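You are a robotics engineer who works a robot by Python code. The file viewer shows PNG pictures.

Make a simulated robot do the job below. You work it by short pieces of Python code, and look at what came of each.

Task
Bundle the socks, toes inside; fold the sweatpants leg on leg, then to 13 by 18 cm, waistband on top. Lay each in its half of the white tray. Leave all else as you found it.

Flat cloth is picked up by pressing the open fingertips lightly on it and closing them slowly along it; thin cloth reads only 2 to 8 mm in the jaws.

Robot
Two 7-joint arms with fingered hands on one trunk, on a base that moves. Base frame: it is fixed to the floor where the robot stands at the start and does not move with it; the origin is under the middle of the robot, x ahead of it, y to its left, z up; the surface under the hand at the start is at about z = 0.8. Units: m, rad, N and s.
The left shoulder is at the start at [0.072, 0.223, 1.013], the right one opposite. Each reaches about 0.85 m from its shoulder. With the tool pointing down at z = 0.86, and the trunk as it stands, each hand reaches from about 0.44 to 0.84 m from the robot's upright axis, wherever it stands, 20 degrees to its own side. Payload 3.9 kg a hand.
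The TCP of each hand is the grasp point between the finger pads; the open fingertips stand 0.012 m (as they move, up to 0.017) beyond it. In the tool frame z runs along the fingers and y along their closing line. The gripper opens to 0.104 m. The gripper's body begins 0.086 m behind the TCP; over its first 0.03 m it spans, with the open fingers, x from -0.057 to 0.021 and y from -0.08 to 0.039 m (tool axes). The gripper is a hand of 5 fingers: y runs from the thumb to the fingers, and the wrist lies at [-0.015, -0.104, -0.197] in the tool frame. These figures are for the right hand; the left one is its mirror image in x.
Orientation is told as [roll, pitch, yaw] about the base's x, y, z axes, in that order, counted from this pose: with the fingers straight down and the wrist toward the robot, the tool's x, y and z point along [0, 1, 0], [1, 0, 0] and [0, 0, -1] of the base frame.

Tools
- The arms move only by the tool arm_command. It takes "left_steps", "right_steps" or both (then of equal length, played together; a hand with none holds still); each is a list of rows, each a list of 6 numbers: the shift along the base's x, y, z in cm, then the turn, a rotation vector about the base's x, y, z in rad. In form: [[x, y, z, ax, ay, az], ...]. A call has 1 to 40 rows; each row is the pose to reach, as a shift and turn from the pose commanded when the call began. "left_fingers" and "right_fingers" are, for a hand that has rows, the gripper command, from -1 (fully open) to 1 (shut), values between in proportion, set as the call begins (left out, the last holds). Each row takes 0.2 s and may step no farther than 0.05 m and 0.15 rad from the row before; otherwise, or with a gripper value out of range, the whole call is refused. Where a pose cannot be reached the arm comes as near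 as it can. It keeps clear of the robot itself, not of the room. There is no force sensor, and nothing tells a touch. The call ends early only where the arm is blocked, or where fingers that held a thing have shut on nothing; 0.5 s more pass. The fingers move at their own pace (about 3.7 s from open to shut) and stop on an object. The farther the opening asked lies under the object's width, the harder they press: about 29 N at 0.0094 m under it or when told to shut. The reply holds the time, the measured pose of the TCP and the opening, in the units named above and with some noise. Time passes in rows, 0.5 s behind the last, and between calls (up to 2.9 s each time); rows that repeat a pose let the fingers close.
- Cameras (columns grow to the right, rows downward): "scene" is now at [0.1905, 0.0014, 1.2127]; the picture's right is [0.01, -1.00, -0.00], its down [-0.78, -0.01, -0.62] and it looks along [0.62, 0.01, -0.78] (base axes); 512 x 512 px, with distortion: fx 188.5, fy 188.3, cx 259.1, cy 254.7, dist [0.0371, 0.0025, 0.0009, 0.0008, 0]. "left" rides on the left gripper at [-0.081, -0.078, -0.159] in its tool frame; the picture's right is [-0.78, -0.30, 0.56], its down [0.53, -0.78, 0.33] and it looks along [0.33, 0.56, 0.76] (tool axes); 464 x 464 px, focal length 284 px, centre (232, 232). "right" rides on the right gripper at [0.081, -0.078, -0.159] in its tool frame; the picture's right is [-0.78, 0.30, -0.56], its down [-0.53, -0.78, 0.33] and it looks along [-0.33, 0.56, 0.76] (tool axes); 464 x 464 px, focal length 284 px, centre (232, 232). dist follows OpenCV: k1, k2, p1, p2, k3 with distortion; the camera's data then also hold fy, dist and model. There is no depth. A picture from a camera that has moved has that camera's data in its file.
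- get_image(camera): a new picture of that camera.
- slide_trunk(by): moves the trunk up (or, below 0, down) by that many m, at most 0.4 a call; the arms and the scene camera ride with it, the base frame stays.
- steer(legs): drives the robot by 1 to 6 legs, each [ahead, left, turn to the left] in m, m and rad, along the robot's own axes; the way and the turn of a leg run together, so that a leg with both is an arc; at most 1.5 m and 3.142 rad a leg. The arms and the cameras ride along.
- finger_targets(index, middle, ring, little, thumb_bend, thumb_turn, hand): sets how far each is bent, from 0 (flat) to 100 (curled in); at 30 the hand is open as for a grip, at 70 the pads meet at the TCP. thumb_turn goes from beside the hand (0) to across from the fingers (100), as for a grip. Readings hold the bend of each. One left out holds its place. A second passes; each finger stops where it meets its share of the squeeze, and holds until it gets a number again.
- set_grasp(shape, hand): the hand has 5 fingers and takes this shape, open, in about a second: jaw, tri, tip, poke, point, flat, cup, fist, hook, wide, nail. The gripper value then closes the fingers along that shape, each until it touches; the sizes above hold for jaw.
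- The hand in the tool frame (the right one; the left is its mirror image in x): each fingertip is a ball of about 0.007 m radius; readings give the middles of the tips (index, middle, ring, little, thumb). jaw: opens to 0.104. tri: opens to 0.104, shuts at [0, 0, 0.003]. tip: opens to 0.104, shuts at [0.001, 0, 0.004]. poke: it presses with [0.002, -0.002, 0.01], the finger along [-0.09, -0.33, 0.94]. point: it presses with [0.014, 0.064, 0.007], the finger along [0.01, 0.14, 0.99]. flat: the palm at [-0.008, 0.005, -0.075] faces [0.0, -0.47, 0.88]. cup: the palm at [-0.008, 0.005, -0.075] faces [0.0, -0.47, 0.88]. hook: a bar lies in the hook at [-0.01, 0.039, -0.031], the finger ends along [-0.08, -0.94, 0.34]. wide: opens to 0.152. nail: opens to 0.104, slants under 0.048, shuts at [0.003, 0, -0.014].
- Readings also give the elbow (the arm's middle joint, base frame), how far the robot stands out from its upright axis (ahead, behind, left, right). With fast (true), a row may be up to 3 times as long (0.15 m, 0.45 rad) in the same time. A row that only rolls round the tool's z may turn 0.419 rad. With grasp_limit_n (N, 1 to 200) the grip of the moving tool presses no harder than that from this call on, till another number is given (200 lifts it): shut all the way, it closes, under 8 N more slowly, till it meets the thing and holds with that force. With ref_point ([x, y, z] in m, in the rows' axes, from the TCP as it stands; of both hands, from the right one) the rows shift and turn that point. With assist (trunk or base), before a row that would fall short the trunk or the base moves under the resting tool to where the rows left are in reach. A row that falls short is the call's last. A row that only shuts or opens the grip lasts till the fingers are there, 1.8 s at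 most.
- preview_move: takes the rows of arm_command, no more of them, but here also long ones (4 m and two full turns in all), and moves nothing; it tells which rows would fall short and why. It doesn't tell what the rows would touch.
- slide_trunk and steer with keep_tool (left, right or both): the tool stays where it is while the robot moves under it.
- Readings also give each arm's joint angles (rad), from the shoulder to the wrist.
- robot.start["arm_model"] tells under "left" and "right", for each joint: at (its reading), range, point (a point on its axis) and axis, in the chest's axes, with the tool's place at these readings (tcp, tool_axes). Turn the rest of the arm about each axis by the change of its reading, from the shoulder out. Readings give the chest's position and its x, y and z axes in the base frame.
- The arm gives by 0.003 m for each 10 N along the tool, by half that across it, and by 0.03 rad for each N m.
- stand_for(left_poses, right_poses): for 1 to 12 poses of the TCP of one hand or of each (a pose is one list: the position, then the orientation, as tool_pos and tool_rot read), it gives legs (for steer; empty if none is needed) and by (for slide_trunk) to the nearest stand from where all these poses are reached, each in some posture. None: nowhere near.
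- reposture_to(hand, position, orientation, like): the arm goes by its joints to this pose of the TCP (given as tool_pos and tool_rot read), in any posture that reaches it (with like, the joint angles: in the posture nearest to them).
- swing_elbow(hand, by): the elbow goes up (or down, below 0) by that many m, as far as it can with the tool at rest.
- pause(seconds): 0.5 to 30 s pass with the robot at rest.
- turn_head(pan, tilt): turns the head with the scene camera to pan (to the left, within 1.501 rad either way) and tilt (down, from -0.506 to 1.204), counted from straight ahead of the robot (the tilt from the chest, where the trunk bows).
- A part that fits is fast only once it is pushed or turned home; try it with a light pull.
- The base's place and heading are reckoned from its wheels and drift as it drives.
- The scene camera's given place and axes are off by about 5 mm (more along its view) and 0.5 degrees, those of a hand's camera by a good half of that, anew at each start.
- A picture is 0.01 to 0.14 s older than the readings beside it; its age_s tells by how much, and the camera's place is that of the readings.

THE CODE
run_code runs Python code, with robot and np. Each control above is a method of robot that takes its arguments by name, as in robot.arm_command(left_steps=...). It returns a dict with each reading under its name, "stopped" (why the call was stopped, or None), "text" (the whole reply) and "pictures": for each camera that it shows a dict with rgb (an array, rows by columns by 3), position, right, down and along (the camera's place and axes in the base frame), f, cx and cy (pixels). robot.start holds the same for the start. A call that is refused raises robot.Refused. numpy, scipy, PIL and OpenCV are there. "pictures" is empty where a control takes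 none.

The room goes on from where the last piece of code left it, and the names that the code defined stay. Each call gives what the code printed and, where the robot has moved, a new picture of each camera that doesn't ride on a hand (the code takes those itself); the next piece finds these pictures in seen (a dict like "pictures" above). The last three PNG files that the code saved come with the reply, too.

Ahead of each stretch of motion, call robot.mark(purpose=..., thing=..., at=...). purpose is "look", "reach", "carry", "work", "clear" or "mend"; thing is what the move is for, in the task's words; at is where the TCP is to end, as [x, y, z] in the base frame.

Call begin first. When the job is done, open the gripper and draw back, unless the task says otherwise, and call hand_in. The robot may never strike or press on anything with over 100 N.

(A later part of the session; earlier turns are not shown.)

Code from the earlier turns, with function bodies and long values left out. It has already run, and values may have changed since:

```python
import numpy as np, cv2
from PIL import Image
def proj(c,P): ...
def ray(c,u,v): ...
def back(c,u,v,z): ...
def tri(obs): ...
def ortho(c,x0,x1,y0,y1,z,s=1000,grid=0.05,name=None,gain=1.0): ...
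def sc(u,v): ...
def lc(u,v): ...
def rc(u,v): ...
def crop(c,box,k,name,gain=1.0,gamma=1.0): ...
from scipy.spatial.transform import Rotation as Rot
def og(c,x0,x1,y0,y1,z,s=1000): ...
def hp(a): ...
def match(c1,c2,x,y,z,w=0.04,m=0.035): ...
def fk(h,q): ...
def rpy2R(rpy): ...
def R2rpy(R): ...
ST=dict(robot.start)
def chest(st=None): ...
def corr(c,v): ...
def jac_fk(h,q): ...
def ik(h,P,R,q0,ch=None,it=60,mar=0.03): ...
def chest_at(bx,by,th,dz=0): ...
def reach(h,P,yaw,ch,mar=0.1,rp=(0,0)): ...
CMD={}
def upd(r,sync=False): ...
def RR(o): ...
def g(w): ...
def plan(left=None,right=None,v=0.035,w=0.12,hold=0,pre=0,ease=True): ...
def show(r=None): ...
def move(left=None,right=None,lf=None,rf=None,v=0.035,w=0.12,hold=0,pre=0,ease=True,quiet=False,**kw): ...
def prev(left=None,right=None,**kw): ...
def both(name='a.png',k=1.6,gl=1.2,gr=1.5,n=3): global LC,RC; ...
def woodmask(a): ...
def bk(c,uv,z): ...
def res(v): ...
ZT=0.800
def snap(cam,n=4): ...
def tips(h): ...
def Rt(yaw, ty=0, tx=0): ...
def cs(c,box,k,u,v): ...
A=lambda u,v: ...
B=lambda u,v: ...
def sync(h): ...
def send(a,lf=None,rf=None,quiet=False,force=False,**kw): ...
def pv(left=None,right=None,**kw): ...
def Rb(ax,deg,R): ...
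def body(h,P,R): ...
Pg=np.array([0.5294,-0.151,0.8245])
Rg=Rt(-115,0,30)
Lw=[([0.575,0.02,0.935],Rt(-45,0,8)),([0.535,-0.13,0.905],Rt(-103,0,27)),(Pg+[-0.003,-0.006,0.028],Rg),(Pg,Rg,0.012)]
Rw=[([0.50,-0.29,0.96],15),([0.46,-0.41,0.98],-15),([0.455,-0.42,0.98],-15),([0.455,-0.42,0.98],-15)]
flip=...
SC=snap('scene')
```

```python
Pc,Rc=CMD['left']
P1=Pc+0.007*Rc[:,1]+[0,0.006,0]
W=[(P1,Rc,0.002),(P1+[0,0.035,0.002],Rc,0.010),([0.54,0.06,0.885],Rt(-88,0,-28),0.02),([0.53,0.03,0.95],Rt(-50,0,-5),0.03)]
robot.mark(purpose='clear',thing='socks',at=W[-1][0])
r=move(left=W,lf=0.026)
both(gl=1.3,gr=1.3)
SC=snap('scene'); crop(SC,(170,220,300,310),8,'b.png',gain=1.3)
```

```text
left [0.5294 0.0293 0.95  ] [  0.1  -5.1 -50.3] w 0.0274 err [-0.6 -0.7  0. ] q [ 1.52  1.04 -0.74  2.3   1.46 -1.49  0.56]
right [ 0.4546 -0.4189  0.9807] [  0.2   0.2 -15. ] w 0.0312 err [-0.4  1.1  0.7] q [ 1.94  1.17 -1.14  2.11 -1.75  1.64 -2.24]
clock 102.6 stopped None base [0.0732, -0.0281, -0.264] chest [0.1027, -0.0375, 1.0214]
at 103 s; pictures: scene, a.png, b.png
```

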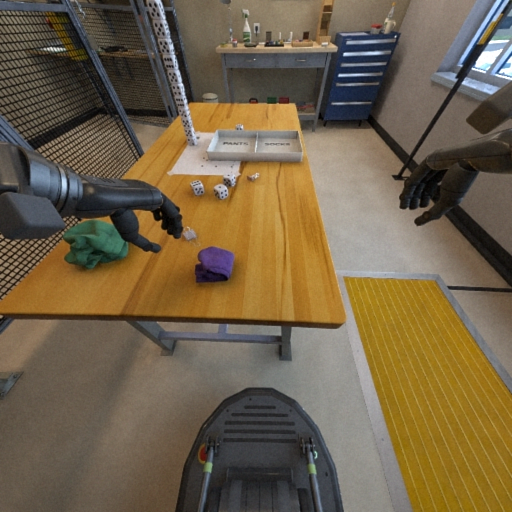

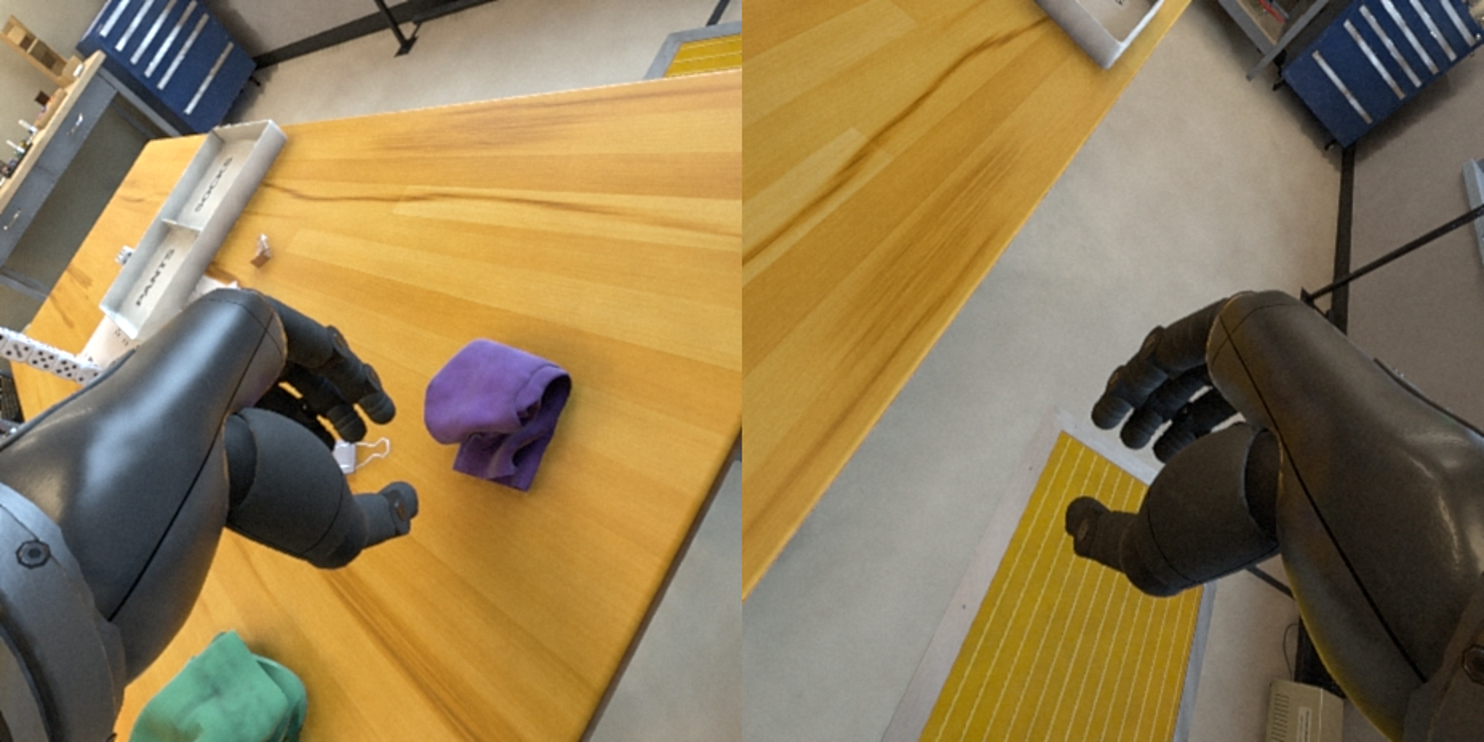

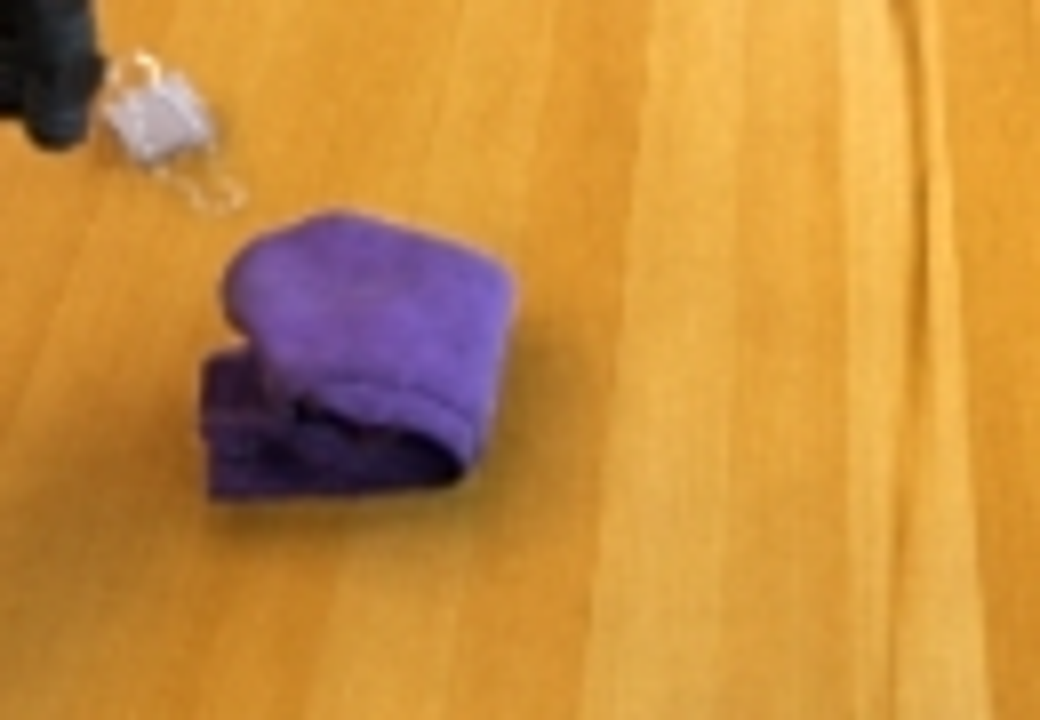

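```python
Lsock=snap('left',6); crop(Lsock,(240,190,380,330),6,'c.png',gain=1.6,gamma=0.75)
robot.mark(purpose='reach',thing='sweatpants',at=[0.72,0.2,0.95])
r=robot.steer(legs=[[0.025,0.39,-0.02]]); upd(r,True); print(r['stopped'],ST['robot x, y, heading'])
TH=-0.285; RZ=Rot.from_euler('z',TH).as_matrix()
def toB(P): return RZ@np.asarray(P,float)
def toT(P): return np.asarray(P,float)@RZ
def camT(c):
    c=dict(c)
    for k in('position','right','down','along'): c[k]=toT(c[k])
    return c
snapB=snap
def snap(cam,n=4): return camT(snapB(cam,n))
def cv(W): return None if not W else [(toB(w[0]),None if w[1] is None else RZ@RR(w[1]))+tuple(w[2:]) for w in W]
def mv(left=None,right=None,**kw): return move(cv(left),cv(right),**kw)
def pvt(left=None,right=None,**kw): return pv(cv(left),cv(right),**kw)
def cur(h): return toT(CMD[h][0]),RZ.T@CMD[h][1]
def tipsT(h): return np.round(toT(tips(h)),3)
def mark(p,t,at): robot.mark(purpose=p,thing=t,at=np.round(toB(at),3).tolist())
def show(r=None):
    for h in('left','right'):
        print(h,np.round(toT(ST[h+'_tool_pos']),4),np.round(np.degrees(R2rpy(RZ.T@rpy2R(ST[h+'_tool_rot']))),0),'w',ST[h+'_width'],'err',np.round(toT(np.array(ST[h+'_tool_pos'])-CMD[h][0])*1000,1),'q',np.round(ST[h+'_joint angles'],2))
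    b=ST['robot x, y, heading']; print('clock',ST['clock'],'stopped',r and r['stopped'],'base',np.round(toT([b[0],b[1],0])[:2],3),round(b[2]-TH,3),'chest',np.round(toT(ST['chest position']),3))
show()
SC=snap('scene',6); both(gl=1.2,gr=1.2)
ortho(SC,0.36,1.2,-0.22,0.66,ZT,s=1200,name='b.png')
```

```text
None [0.1915, 0.3233, -0.283]
left [0.5212 0.5436 0.951 ] [  0.  -5. -35.] w 0.0274 err [0. 0. 0.] q [ 1.52  1.04 -0.74  2.3   1.46 -1.49  0.56]
right [0.5665 0.0912 0.9803] [0. 0. 0.] w 0.0312 err [0. 0. 0.] q [ 1.94  1.17 -1.14  2.11 -1.75  1.64 -2.24]
clock 105.1 stopped None base [0.093 0.364] 0.002 chest [0.127 0.367 1.021]
at 105 s; pictures: scene, c.png, a.png, b.png
```

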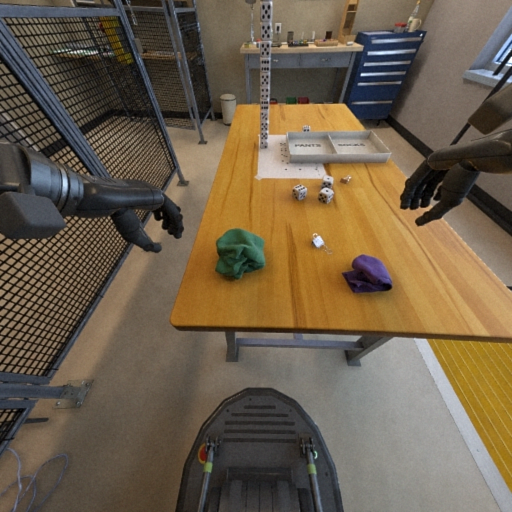

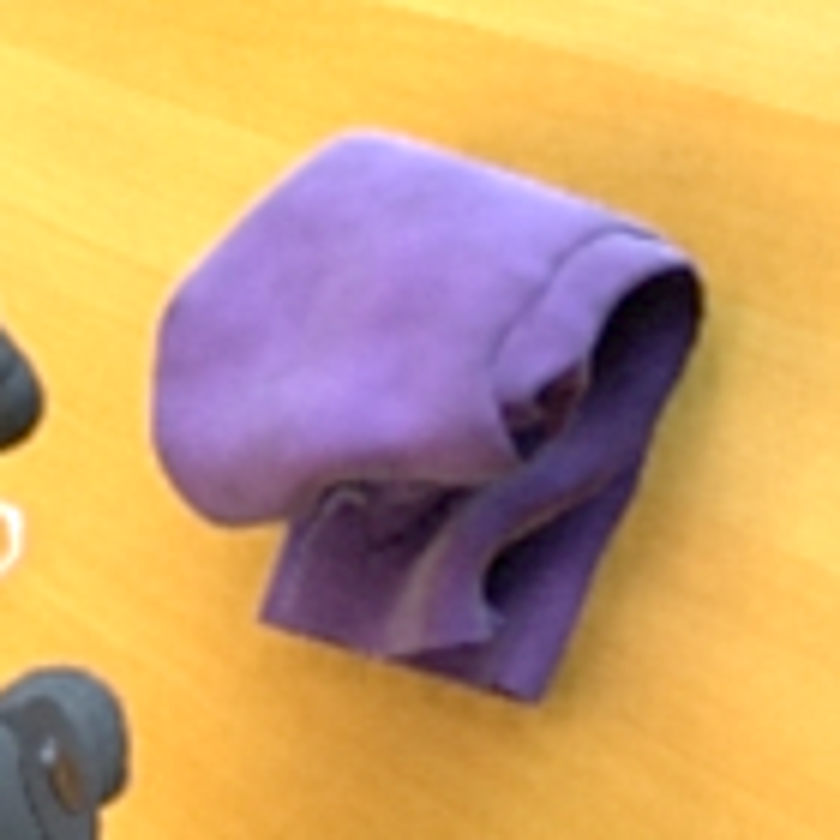

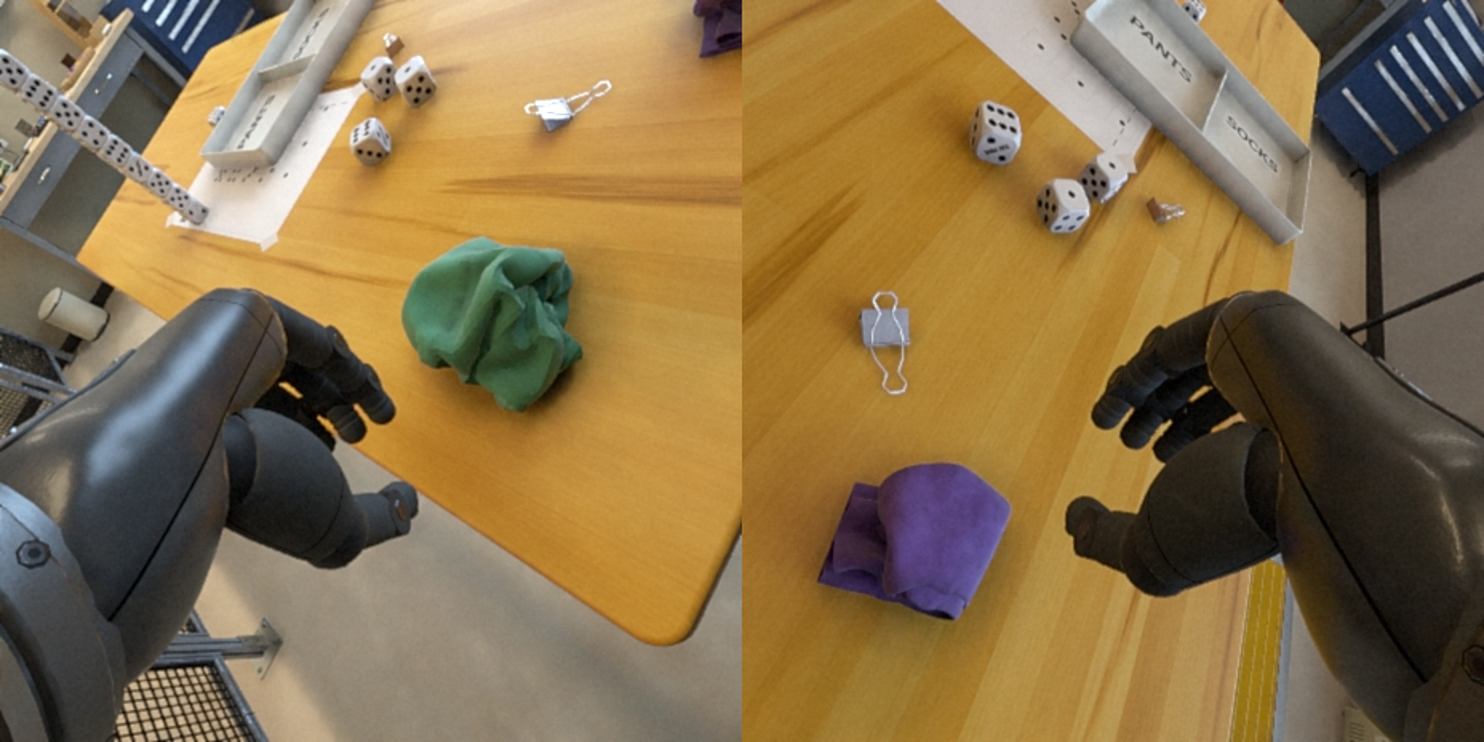

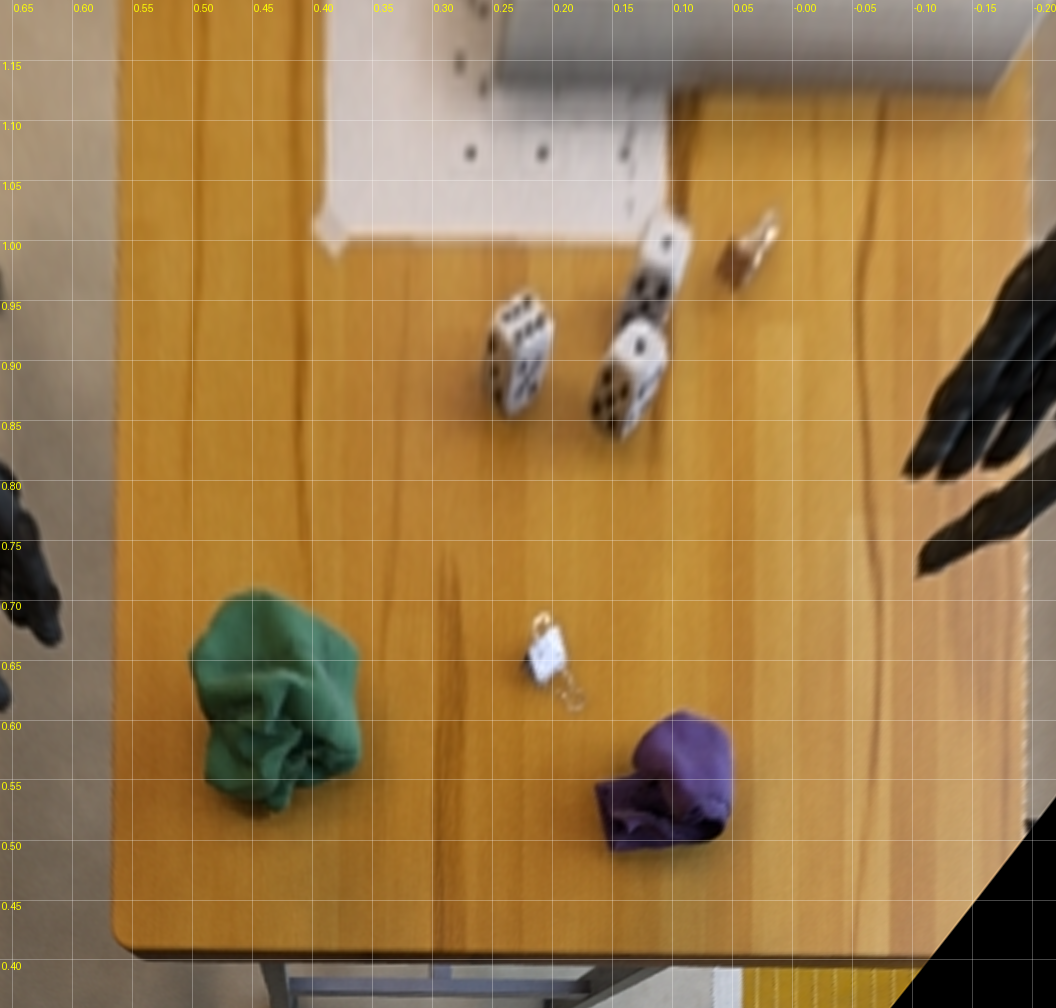

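```python
# bundle check from the standing cameras
Rb1=snap('right',4); Sb1=snap('scene',4)
W=[([0.575,0.19,0.96],20),([0.59,0.285,0.915],Rt(42,0,-5))]
pvt(right=W)
mark('reach','sweatpants',[0.62,0.375,0.84])
r=mv(right=W,rf=0.06)
RC=snap('right',6); LC=snap('left',6); SC=snap('scene',6)
crop(RC,(0,0,464,464),2.2,'a.png',gain=1.4,gamma=0.8)
crop(LC,(240,130,380,270),7,'b.png',gain=1.5,gamma=0.8)
crop(SC,(205,215,275,290),12,'c.png',gain=1.4,gamma=0.8)
```

```text
8 rows: every row is in reach
left [0.5212 0.5458 0.9505] [  0.  -5. -35.] w 0.0274 err [-0.   2.3 -0.5] q [ 1.53  1.04 -0.74  2.3   1.46 -1.49  0.56]
right [0.59   0.2847 0.9152] [-0. -5. 42.] w 0.0583 err [-0.  -0.3  0.2] q [ 1.75  0.81 -1.2   2.07 -1.81  1.25 -2.59]
clock 108.0 stopped None base [0.093 0.364] 0.002 chest [0.127 0.369 1.021]
at 108 s; pictures: scene, a.png, b.png, c.png
```

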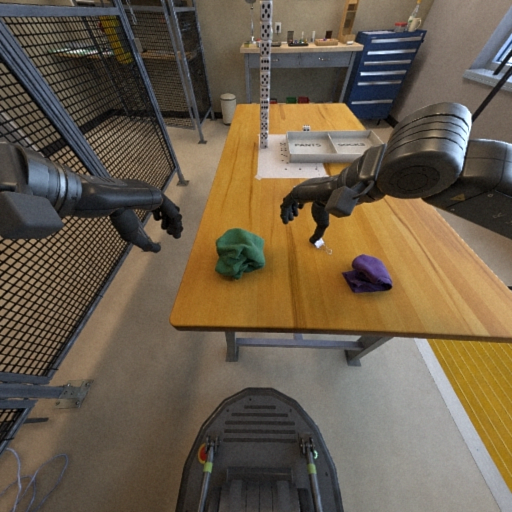

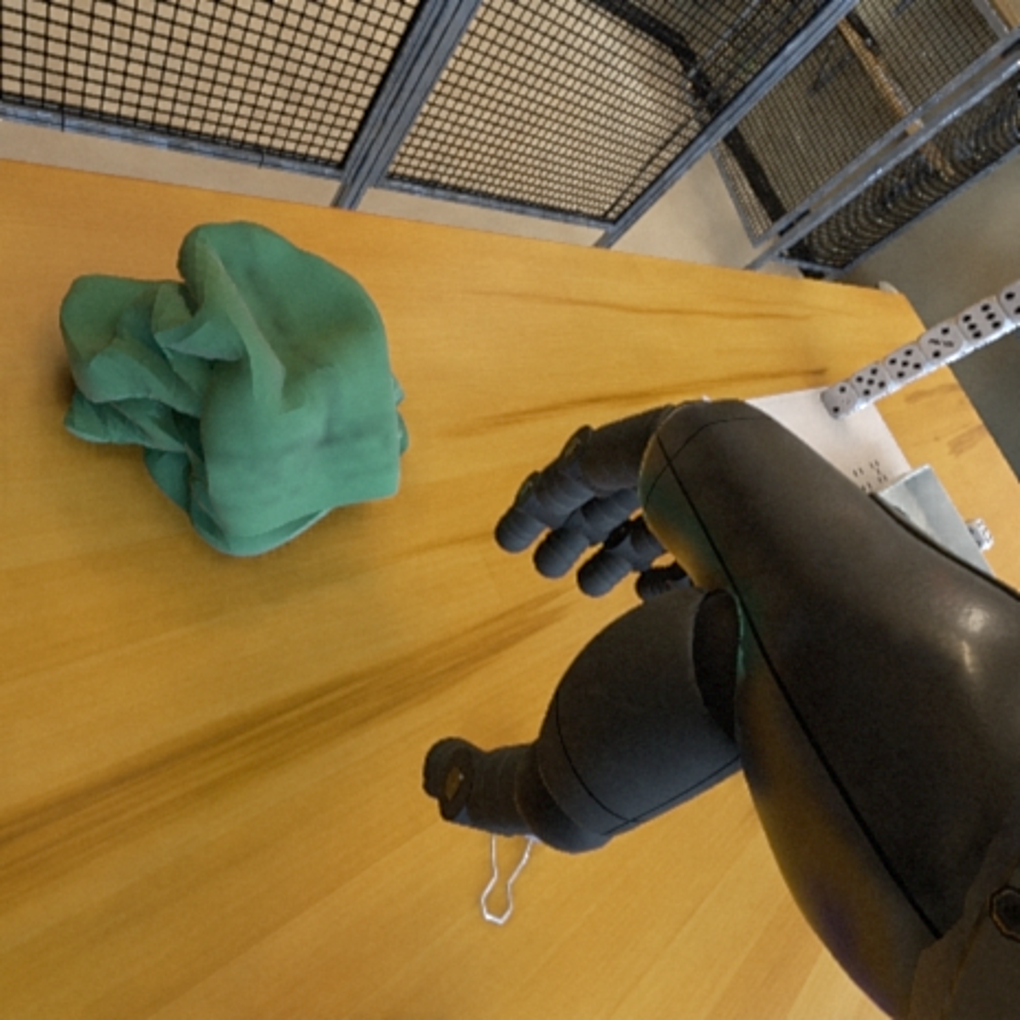

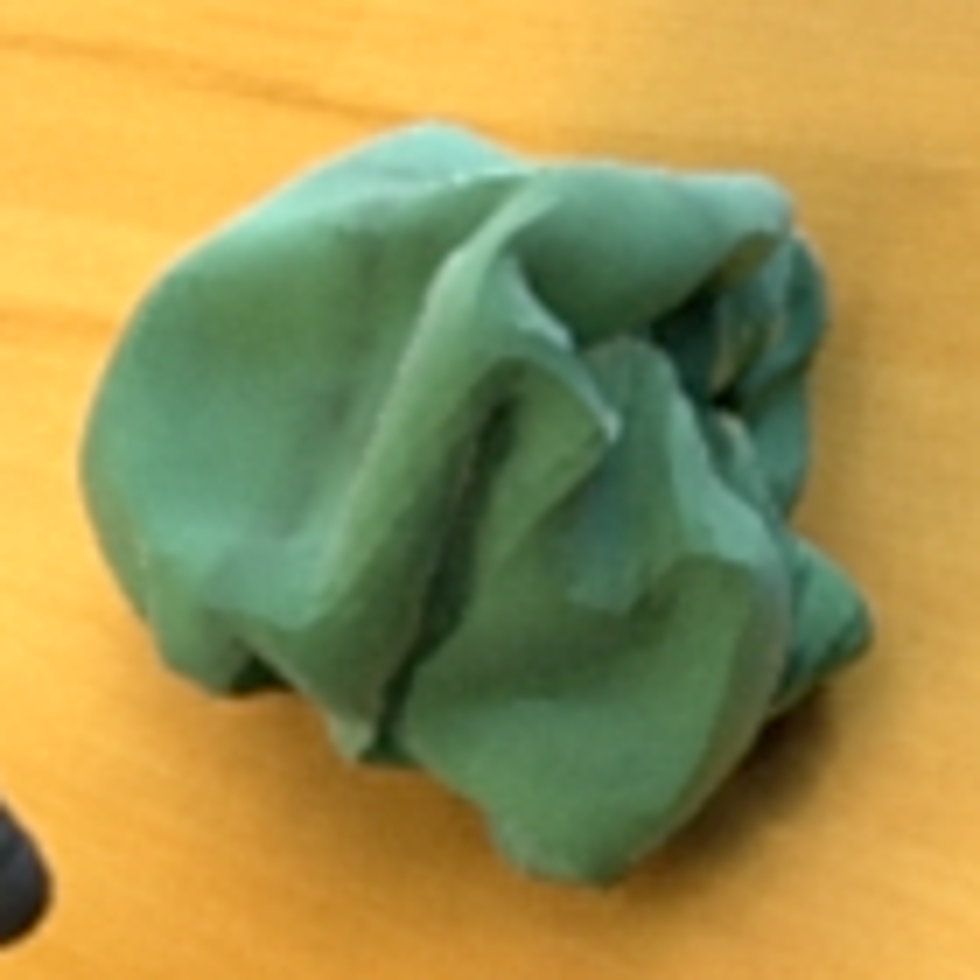

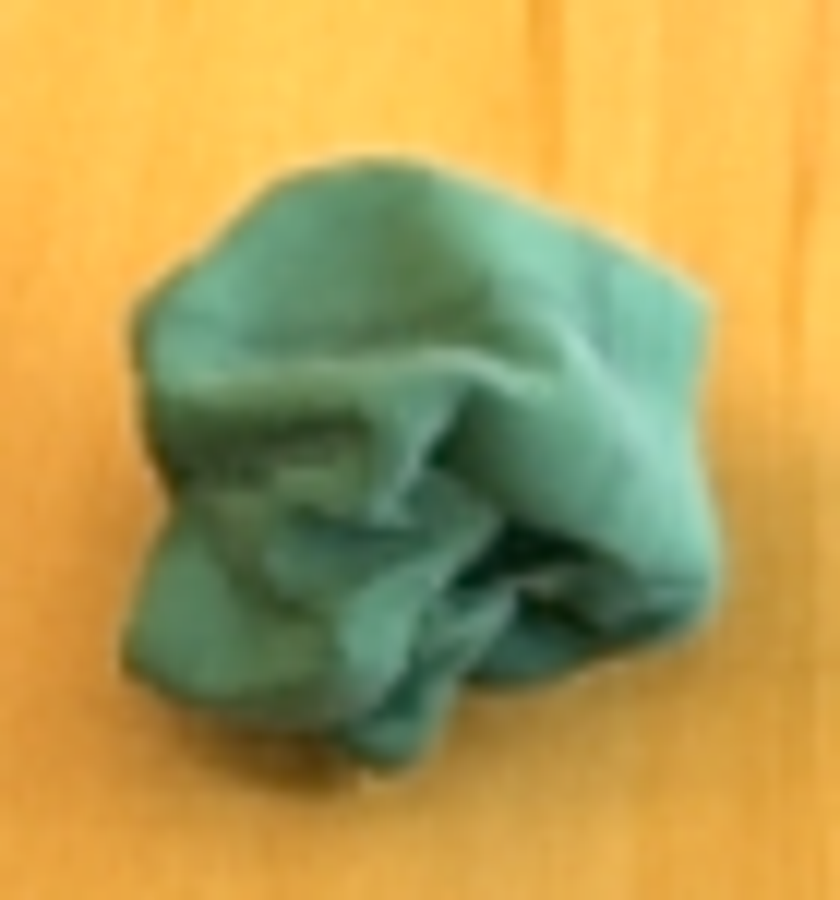

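```python
def enh(c,box,k,name,lo=1,hi=99.5):
    a=c['rgb'][box[1]:box[3],box[0]:box[2]].astype(float); m=(a[...,1]>a[...,0]*1.1)
    gch=a[...,1]; l,h=np.percentile(gch[m],[lo,hi]) if m.sum()>20 else (0,255)
    o=np.clip((a-l*0.7)/(h-l*0.7),0,1)**0.9
    im=Image.fromarray((o*255).astype(np.uint8)); im=im.resize((int(im.width*k),int(im.height*k)),Image.BICUBIC); im.save(name); return im
RC=snap('right',10)
enh(RC,(20,90,200,270),6,'a.png')
A=lambda u,v: cs(SC,(205,215),12,u,v); B=lambda u,v: cs(RC,(0,0),2.2,u,v); C=lambda u,v: cs(LC,(240,130),7,u,v)
print('corner',tri([A(712,298),B(398,494),C(430,122)]))
print('near',tri([A(700,575),B(235,538),C(775,180)]))
print('ridge',tri([A(385,522),B(160,340),C(612,432)]))
print('seam',tri([A(580,228),B(393,410)]))
```

```text
corner (array([0.63277265, 0.36178189, 0.8289268 ]), [array([ 0.6, -0.2]), array([-0.8, -0.8]), array([-0.2,  0.7])])
near (array([0.56142633, 0.36281083, 0.82174446]), [array([ 1.3, -0.8]), array([ 1.6, -3.6]), array([3.1, 2.3])])
ridge (array([0.54661789, 0.42742258, 0.85763349]), [array([ 0.3, -0.6]), array([ 0.7, -0.6]), array([1.8, 1.2])])
seam (array([0.63421408, 0.39335047, 0.849413  ]), [array([-0.1, -0.2]), array([-0.3,  0.3])])
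at 108 s; pictures: a.png
```

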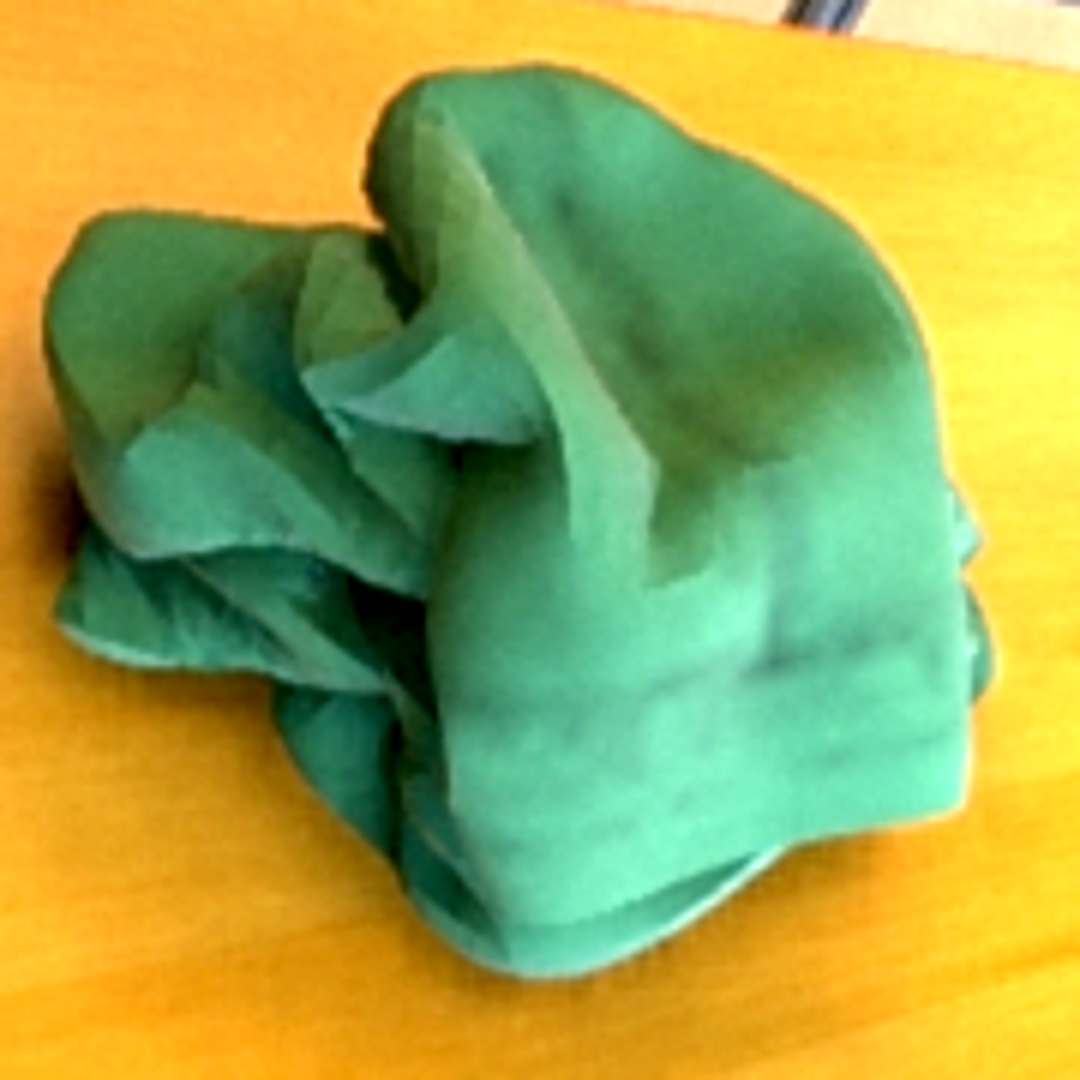

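```python
Pg=np.array([0.6225,0.3675,0.8404]); Rg=Rt(-60,0,38)
Lw=[([0.59,0.42,0.925],Rt(-52,0,24)),(Pg+[0.007,-0.012,0.03],Rg),(Pg,Rg,0.012)]
Rw=[([0.55,0.17,0.96],Rt(42,0,-10)),([0.54,0.14,0.97],Rt(42,0,-15)),([0.54,0.14,0.97],Rt(42,0,-15))]
print(body('left',Pg,Rg))
mark('reach','sweatpants',Pg)
r=mv(Lw,Rw,lf=0.056)
print(tipsT('left'))
both(gl=1.3,gr=1.2)
SC=snap('scene'); crop(SC,(190,190,320,300),8,'b.png',gain=1.3)
```

```text
{'wrist': [0.655, 0.341, 1.06], 'cam': [0.571, 0.295, 1.014], 'knI': [0.641, 0.287, 0.868], 'knL': [0.71, 0.332, 0.871], 'pipI': [0.637, 0.306, 0.837], 'pipL': [0.698, 0.341, 0.844], 'thb': [0.612, 0.366, 0.945], 'ring': [0.649, 0.378, 0.837], 'little': [0.665, 0.379, 0.847]}
left [0.6231 0.3693 0.8402] [ -0.  38. -60.] w 0.0547 err [ 0.6  1.8 -0.2] q [ 1.82  0.07 -1.46  1.14  1.55 -1.7   0.02]
right [0.5401 0.1404 0.9698] [  0. -15.  42.] w 0.0583 err [ 0.1  0.4 -0.2] q [ 1.68  1.39 -0.98  2.22 -1.43  1.06 -2.98]
clock 111.4 stopped None base [0.093 0.364] 0.002 chest [0.127 0.367 1.022]
[[0.63  0.344 0.815]
 [0.646 0.353 0.816]
 [0.66  0.359 0.819]
 [0.679 0.359 0.826]
 [0.608 0.395 0.86 ]]
at 111 s; pictures: scene, a.png, b.png
```

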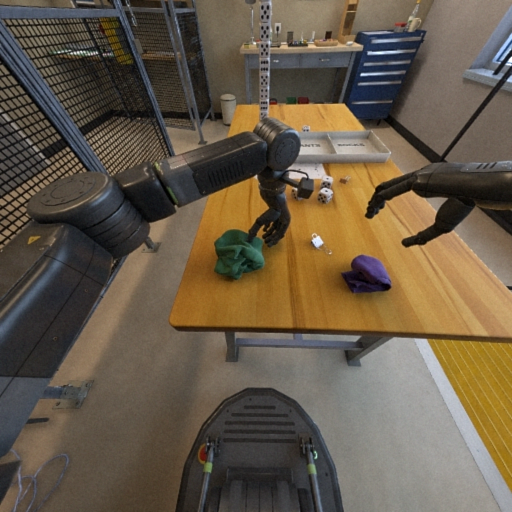

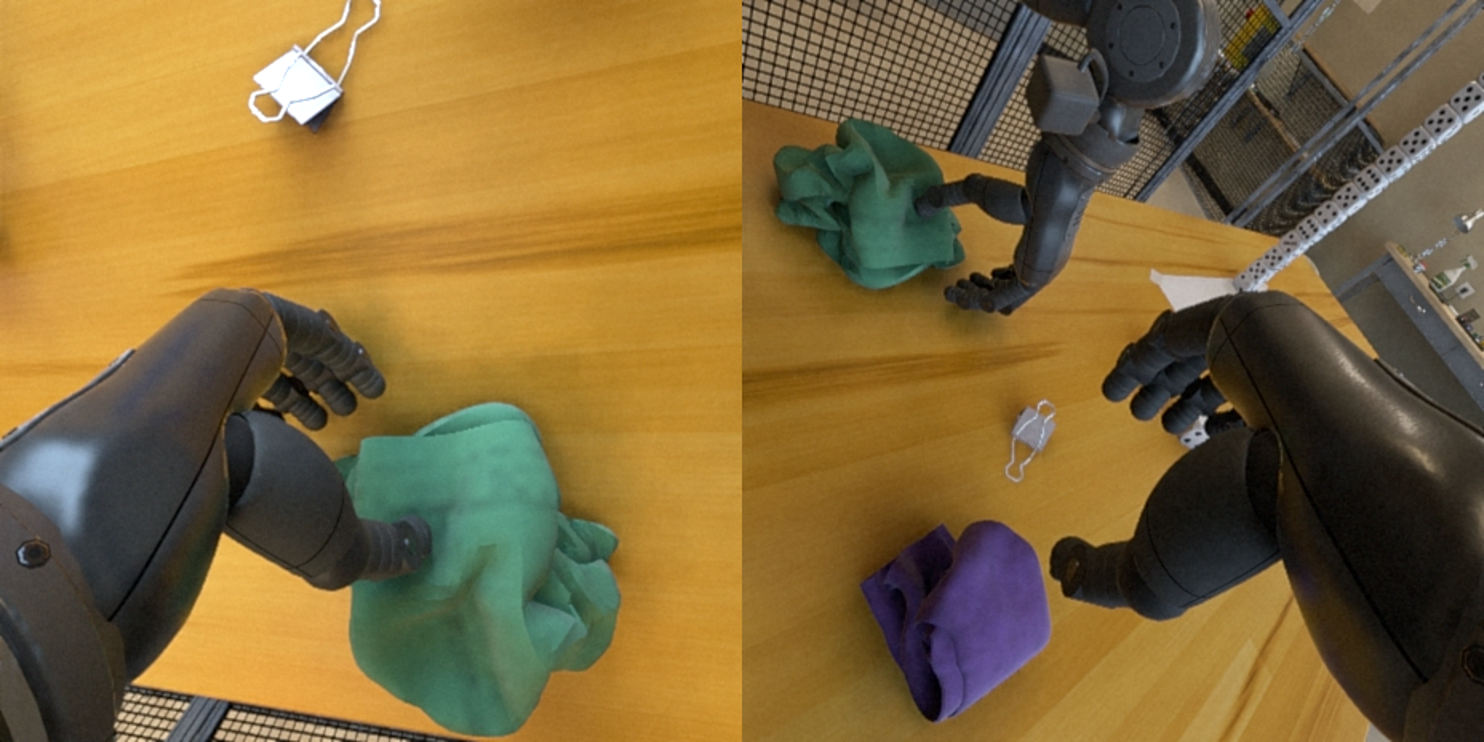

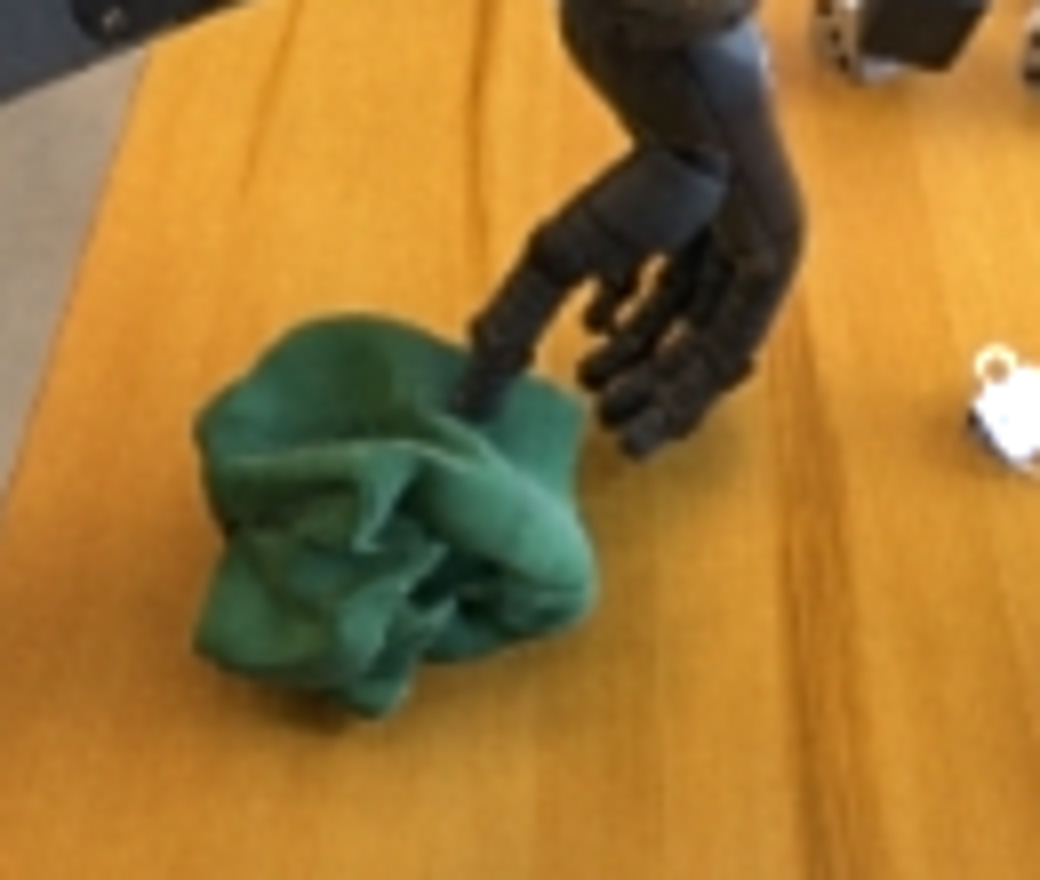

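```python
mark('work','sweatpants',[0.6,0.41,1.0])
W=[([0.618,0.375,0.835],Rg,0.002),([0.616,0.379,0.839],Rg,0.0011),([0.616,0.383,0.88],Rt(-58,0,28),0.012),([0.61,0.40,0.96],Rt(-50,0,5),0.022)]
r=mv(W,lf=0,ease=False)
print(ST['left_fingertips'])
both(gl=1.3,gr=1.2)
SC=snap('scene'); crop(SC,(170,140,330,310),6,'b.png',gain=1.3)
```

```text
left [0.6104 0.4014 0.9596] [ -0.   5. -50.] w 0.0 err [ 0.4  1.4 -0.4] q [ 1.88  0.5  -1.19  1.71  1.52 -1.45  0.34]
right [0.5405 0.1402 0.9694] [  0. -15.  42.] w 0.0583 err [ 0.5  0.2 -0.6] q [ 1.68  1.39 -0.98  2.22 -1.42  1.06 -2.98]
clock 115.6 stopped None base [0.093 0.364] 0.002 chest [0.128 0.367 1.021]
[[-0.0069, 0.0029, 0.0041], [0.0134, 0.0029, 0.0043], [0.0282, -0.0014, 0.0005], [0.0421, 0.0018, -0.0124], [0.0001, -0.0079, 0.0034]]
at 117 s; pictures: scene, a.png, b.png
```

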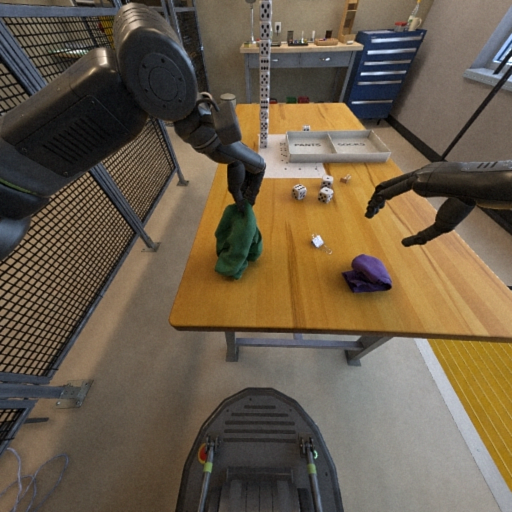

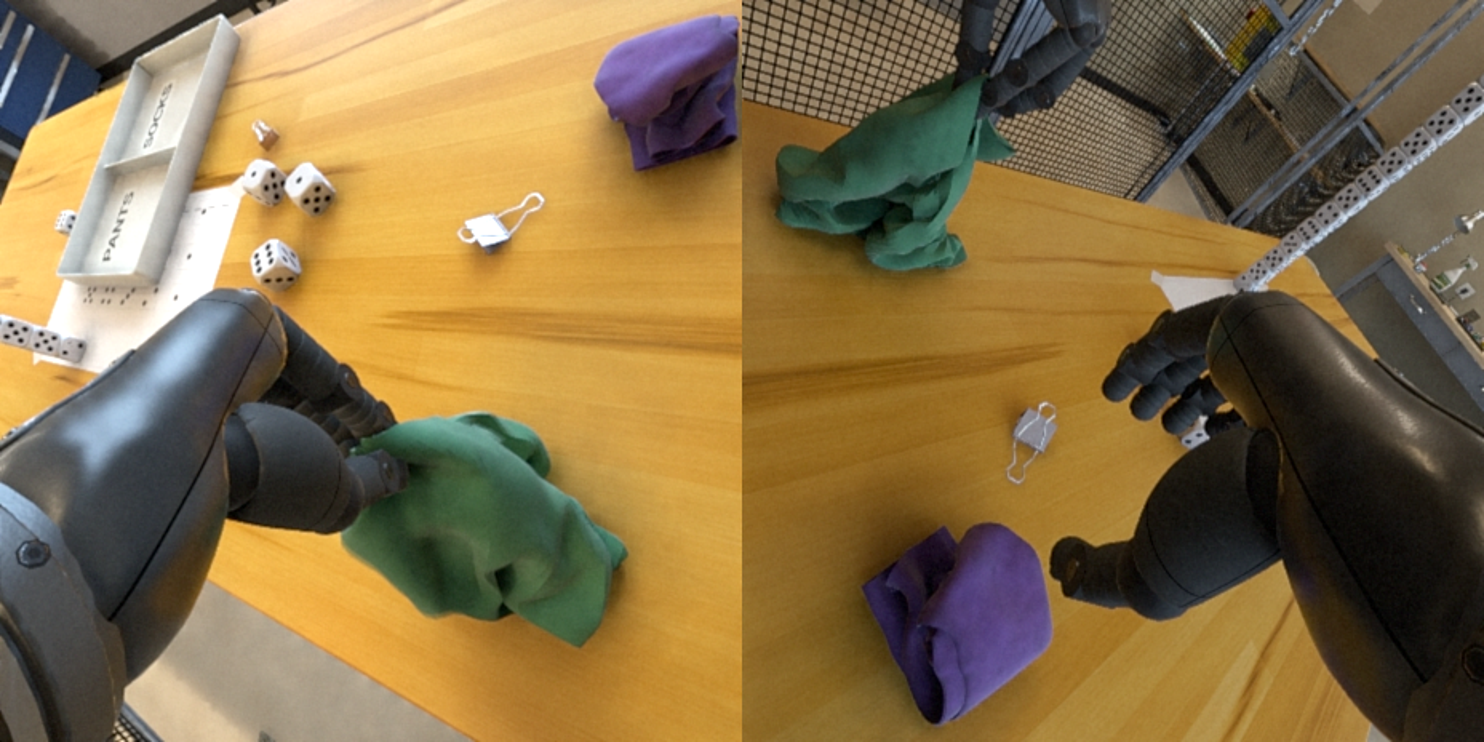

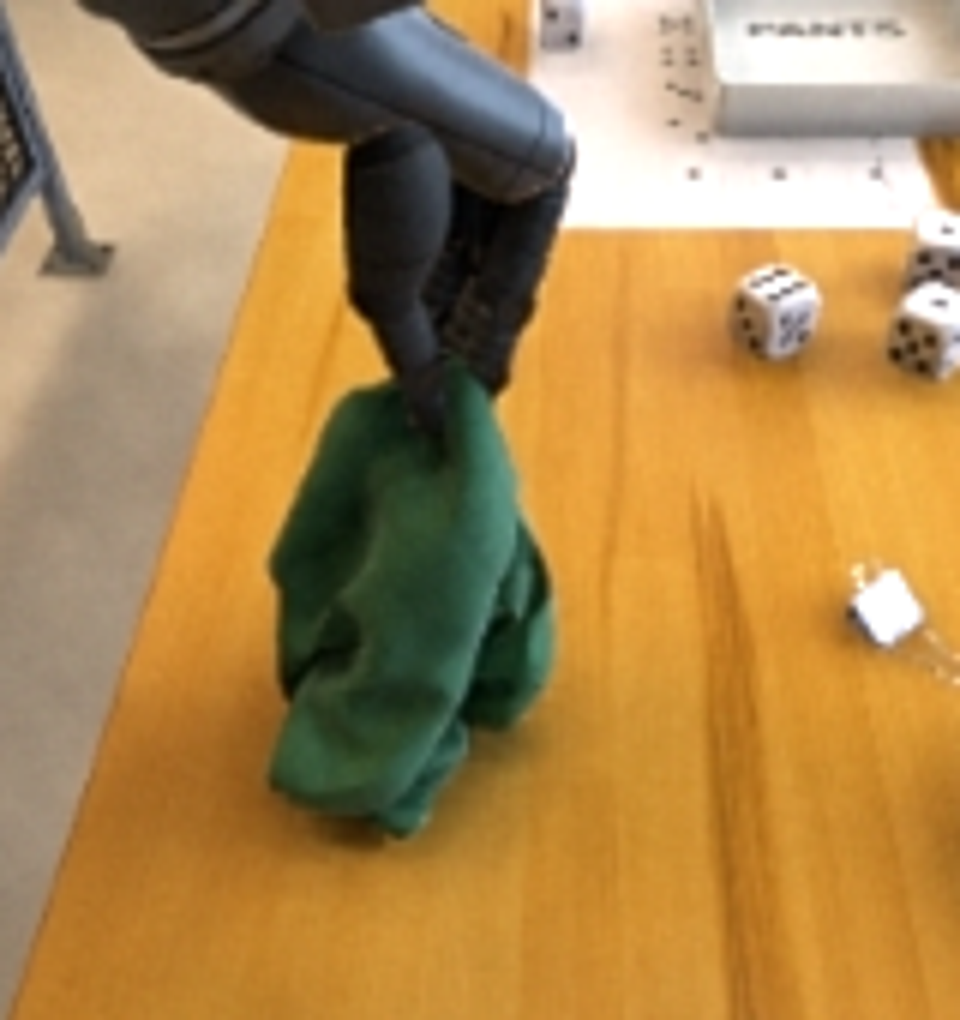

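```python
mark('work','sweatpants',[0.6,0.4,1.17])
r=robot.slide_trunk(by=0.21); upd(r,True); show(r); print(ST['chest axes'],ST['trunk travel left (down, up)'])
both(gl=1.3,gr=1.2)
SC=snap('scene'); crop(SC,(170,160,330,380),5,'b.png',gain=1.4,gamma=0.85)
```

```text
left [0.611  0.4016 1.1686] [ -0.   5. -50.] w 0.0 err [0. 0. 0.] q [ 1.45  0.34 -0.92  1.47  1.28 -1.6   0.12]
right [0.5227 0.1413 1.2113] [ -3. -18.  42.] w 0.0583 err [0. 0. 0.] q [ 1.17  1.2  -0.61  2.11 -1.57  1.19 -3.01]
clock 120.0 stopped None base [0.093 0.364] 0.002 chest [0.066 0.367 1.239]
[[0.9612, -0.2757, -0.0078], [0.2758, 0.9612, 0.0013], [0.0072, -0.0034, 1.0]] [-0.353, 0.039]
at 124 s; pictures: scene, a.png, b.png
```

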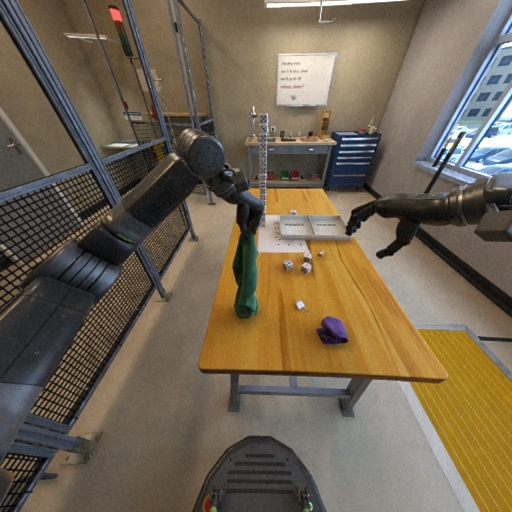

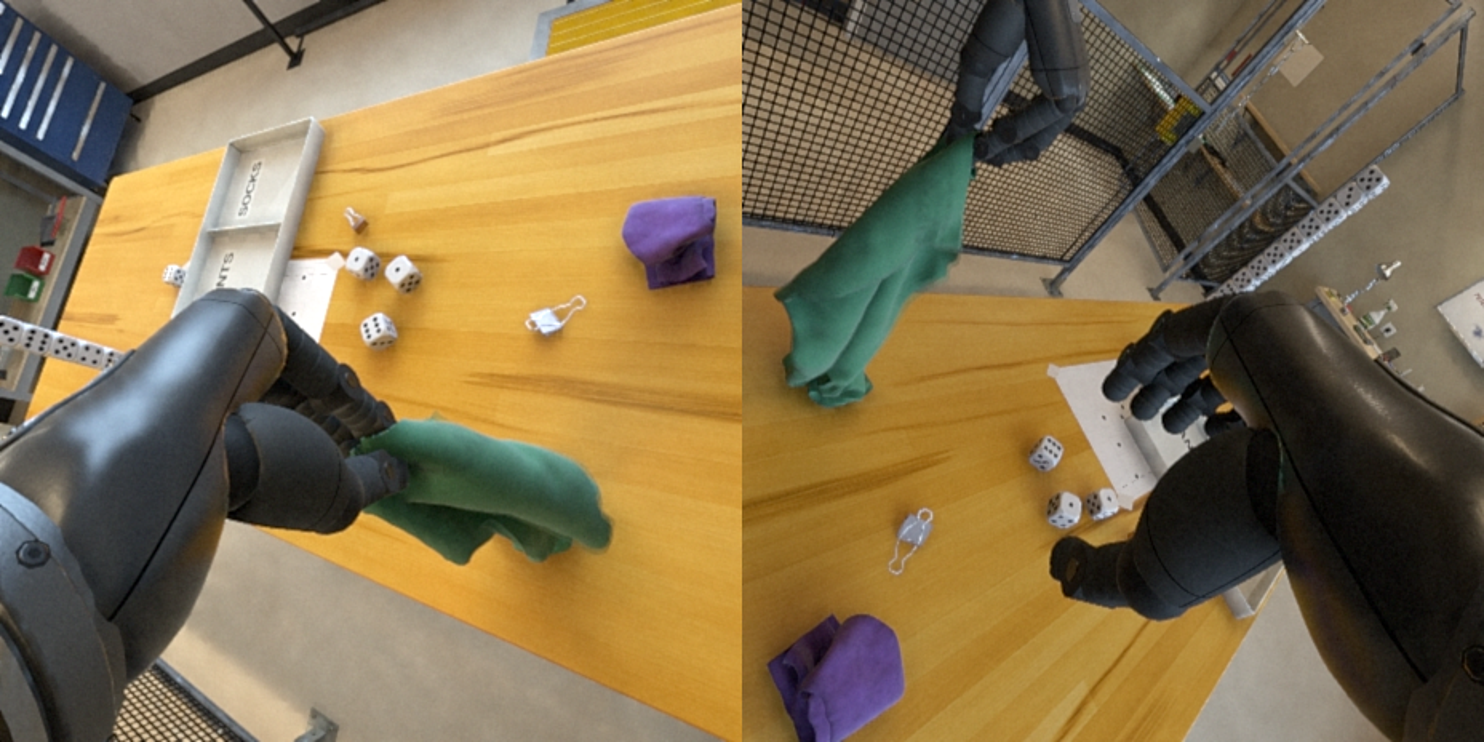

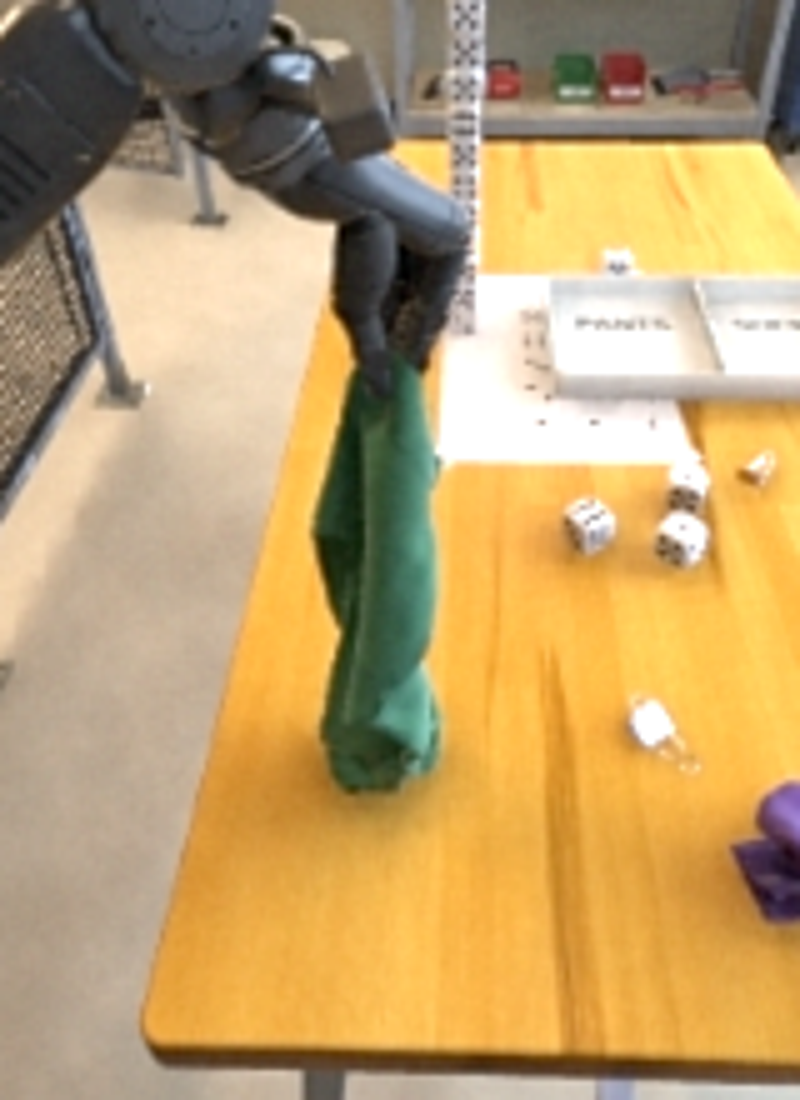

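```python
RC=snap('right',8); LC=snap('left',6); SC=snap('scene',8)
enh(RC,(5,65,175,270),5.5,'a.png',lo=0.5)
enh(LC,(210,240,400,370),5.5,'b.png',lo=0.5)
enh(SC,(215,220,280,330),10,'c.png',lo=0.5)
```

```text
at 124 s; pictures: a.png, b.png, c.png
```

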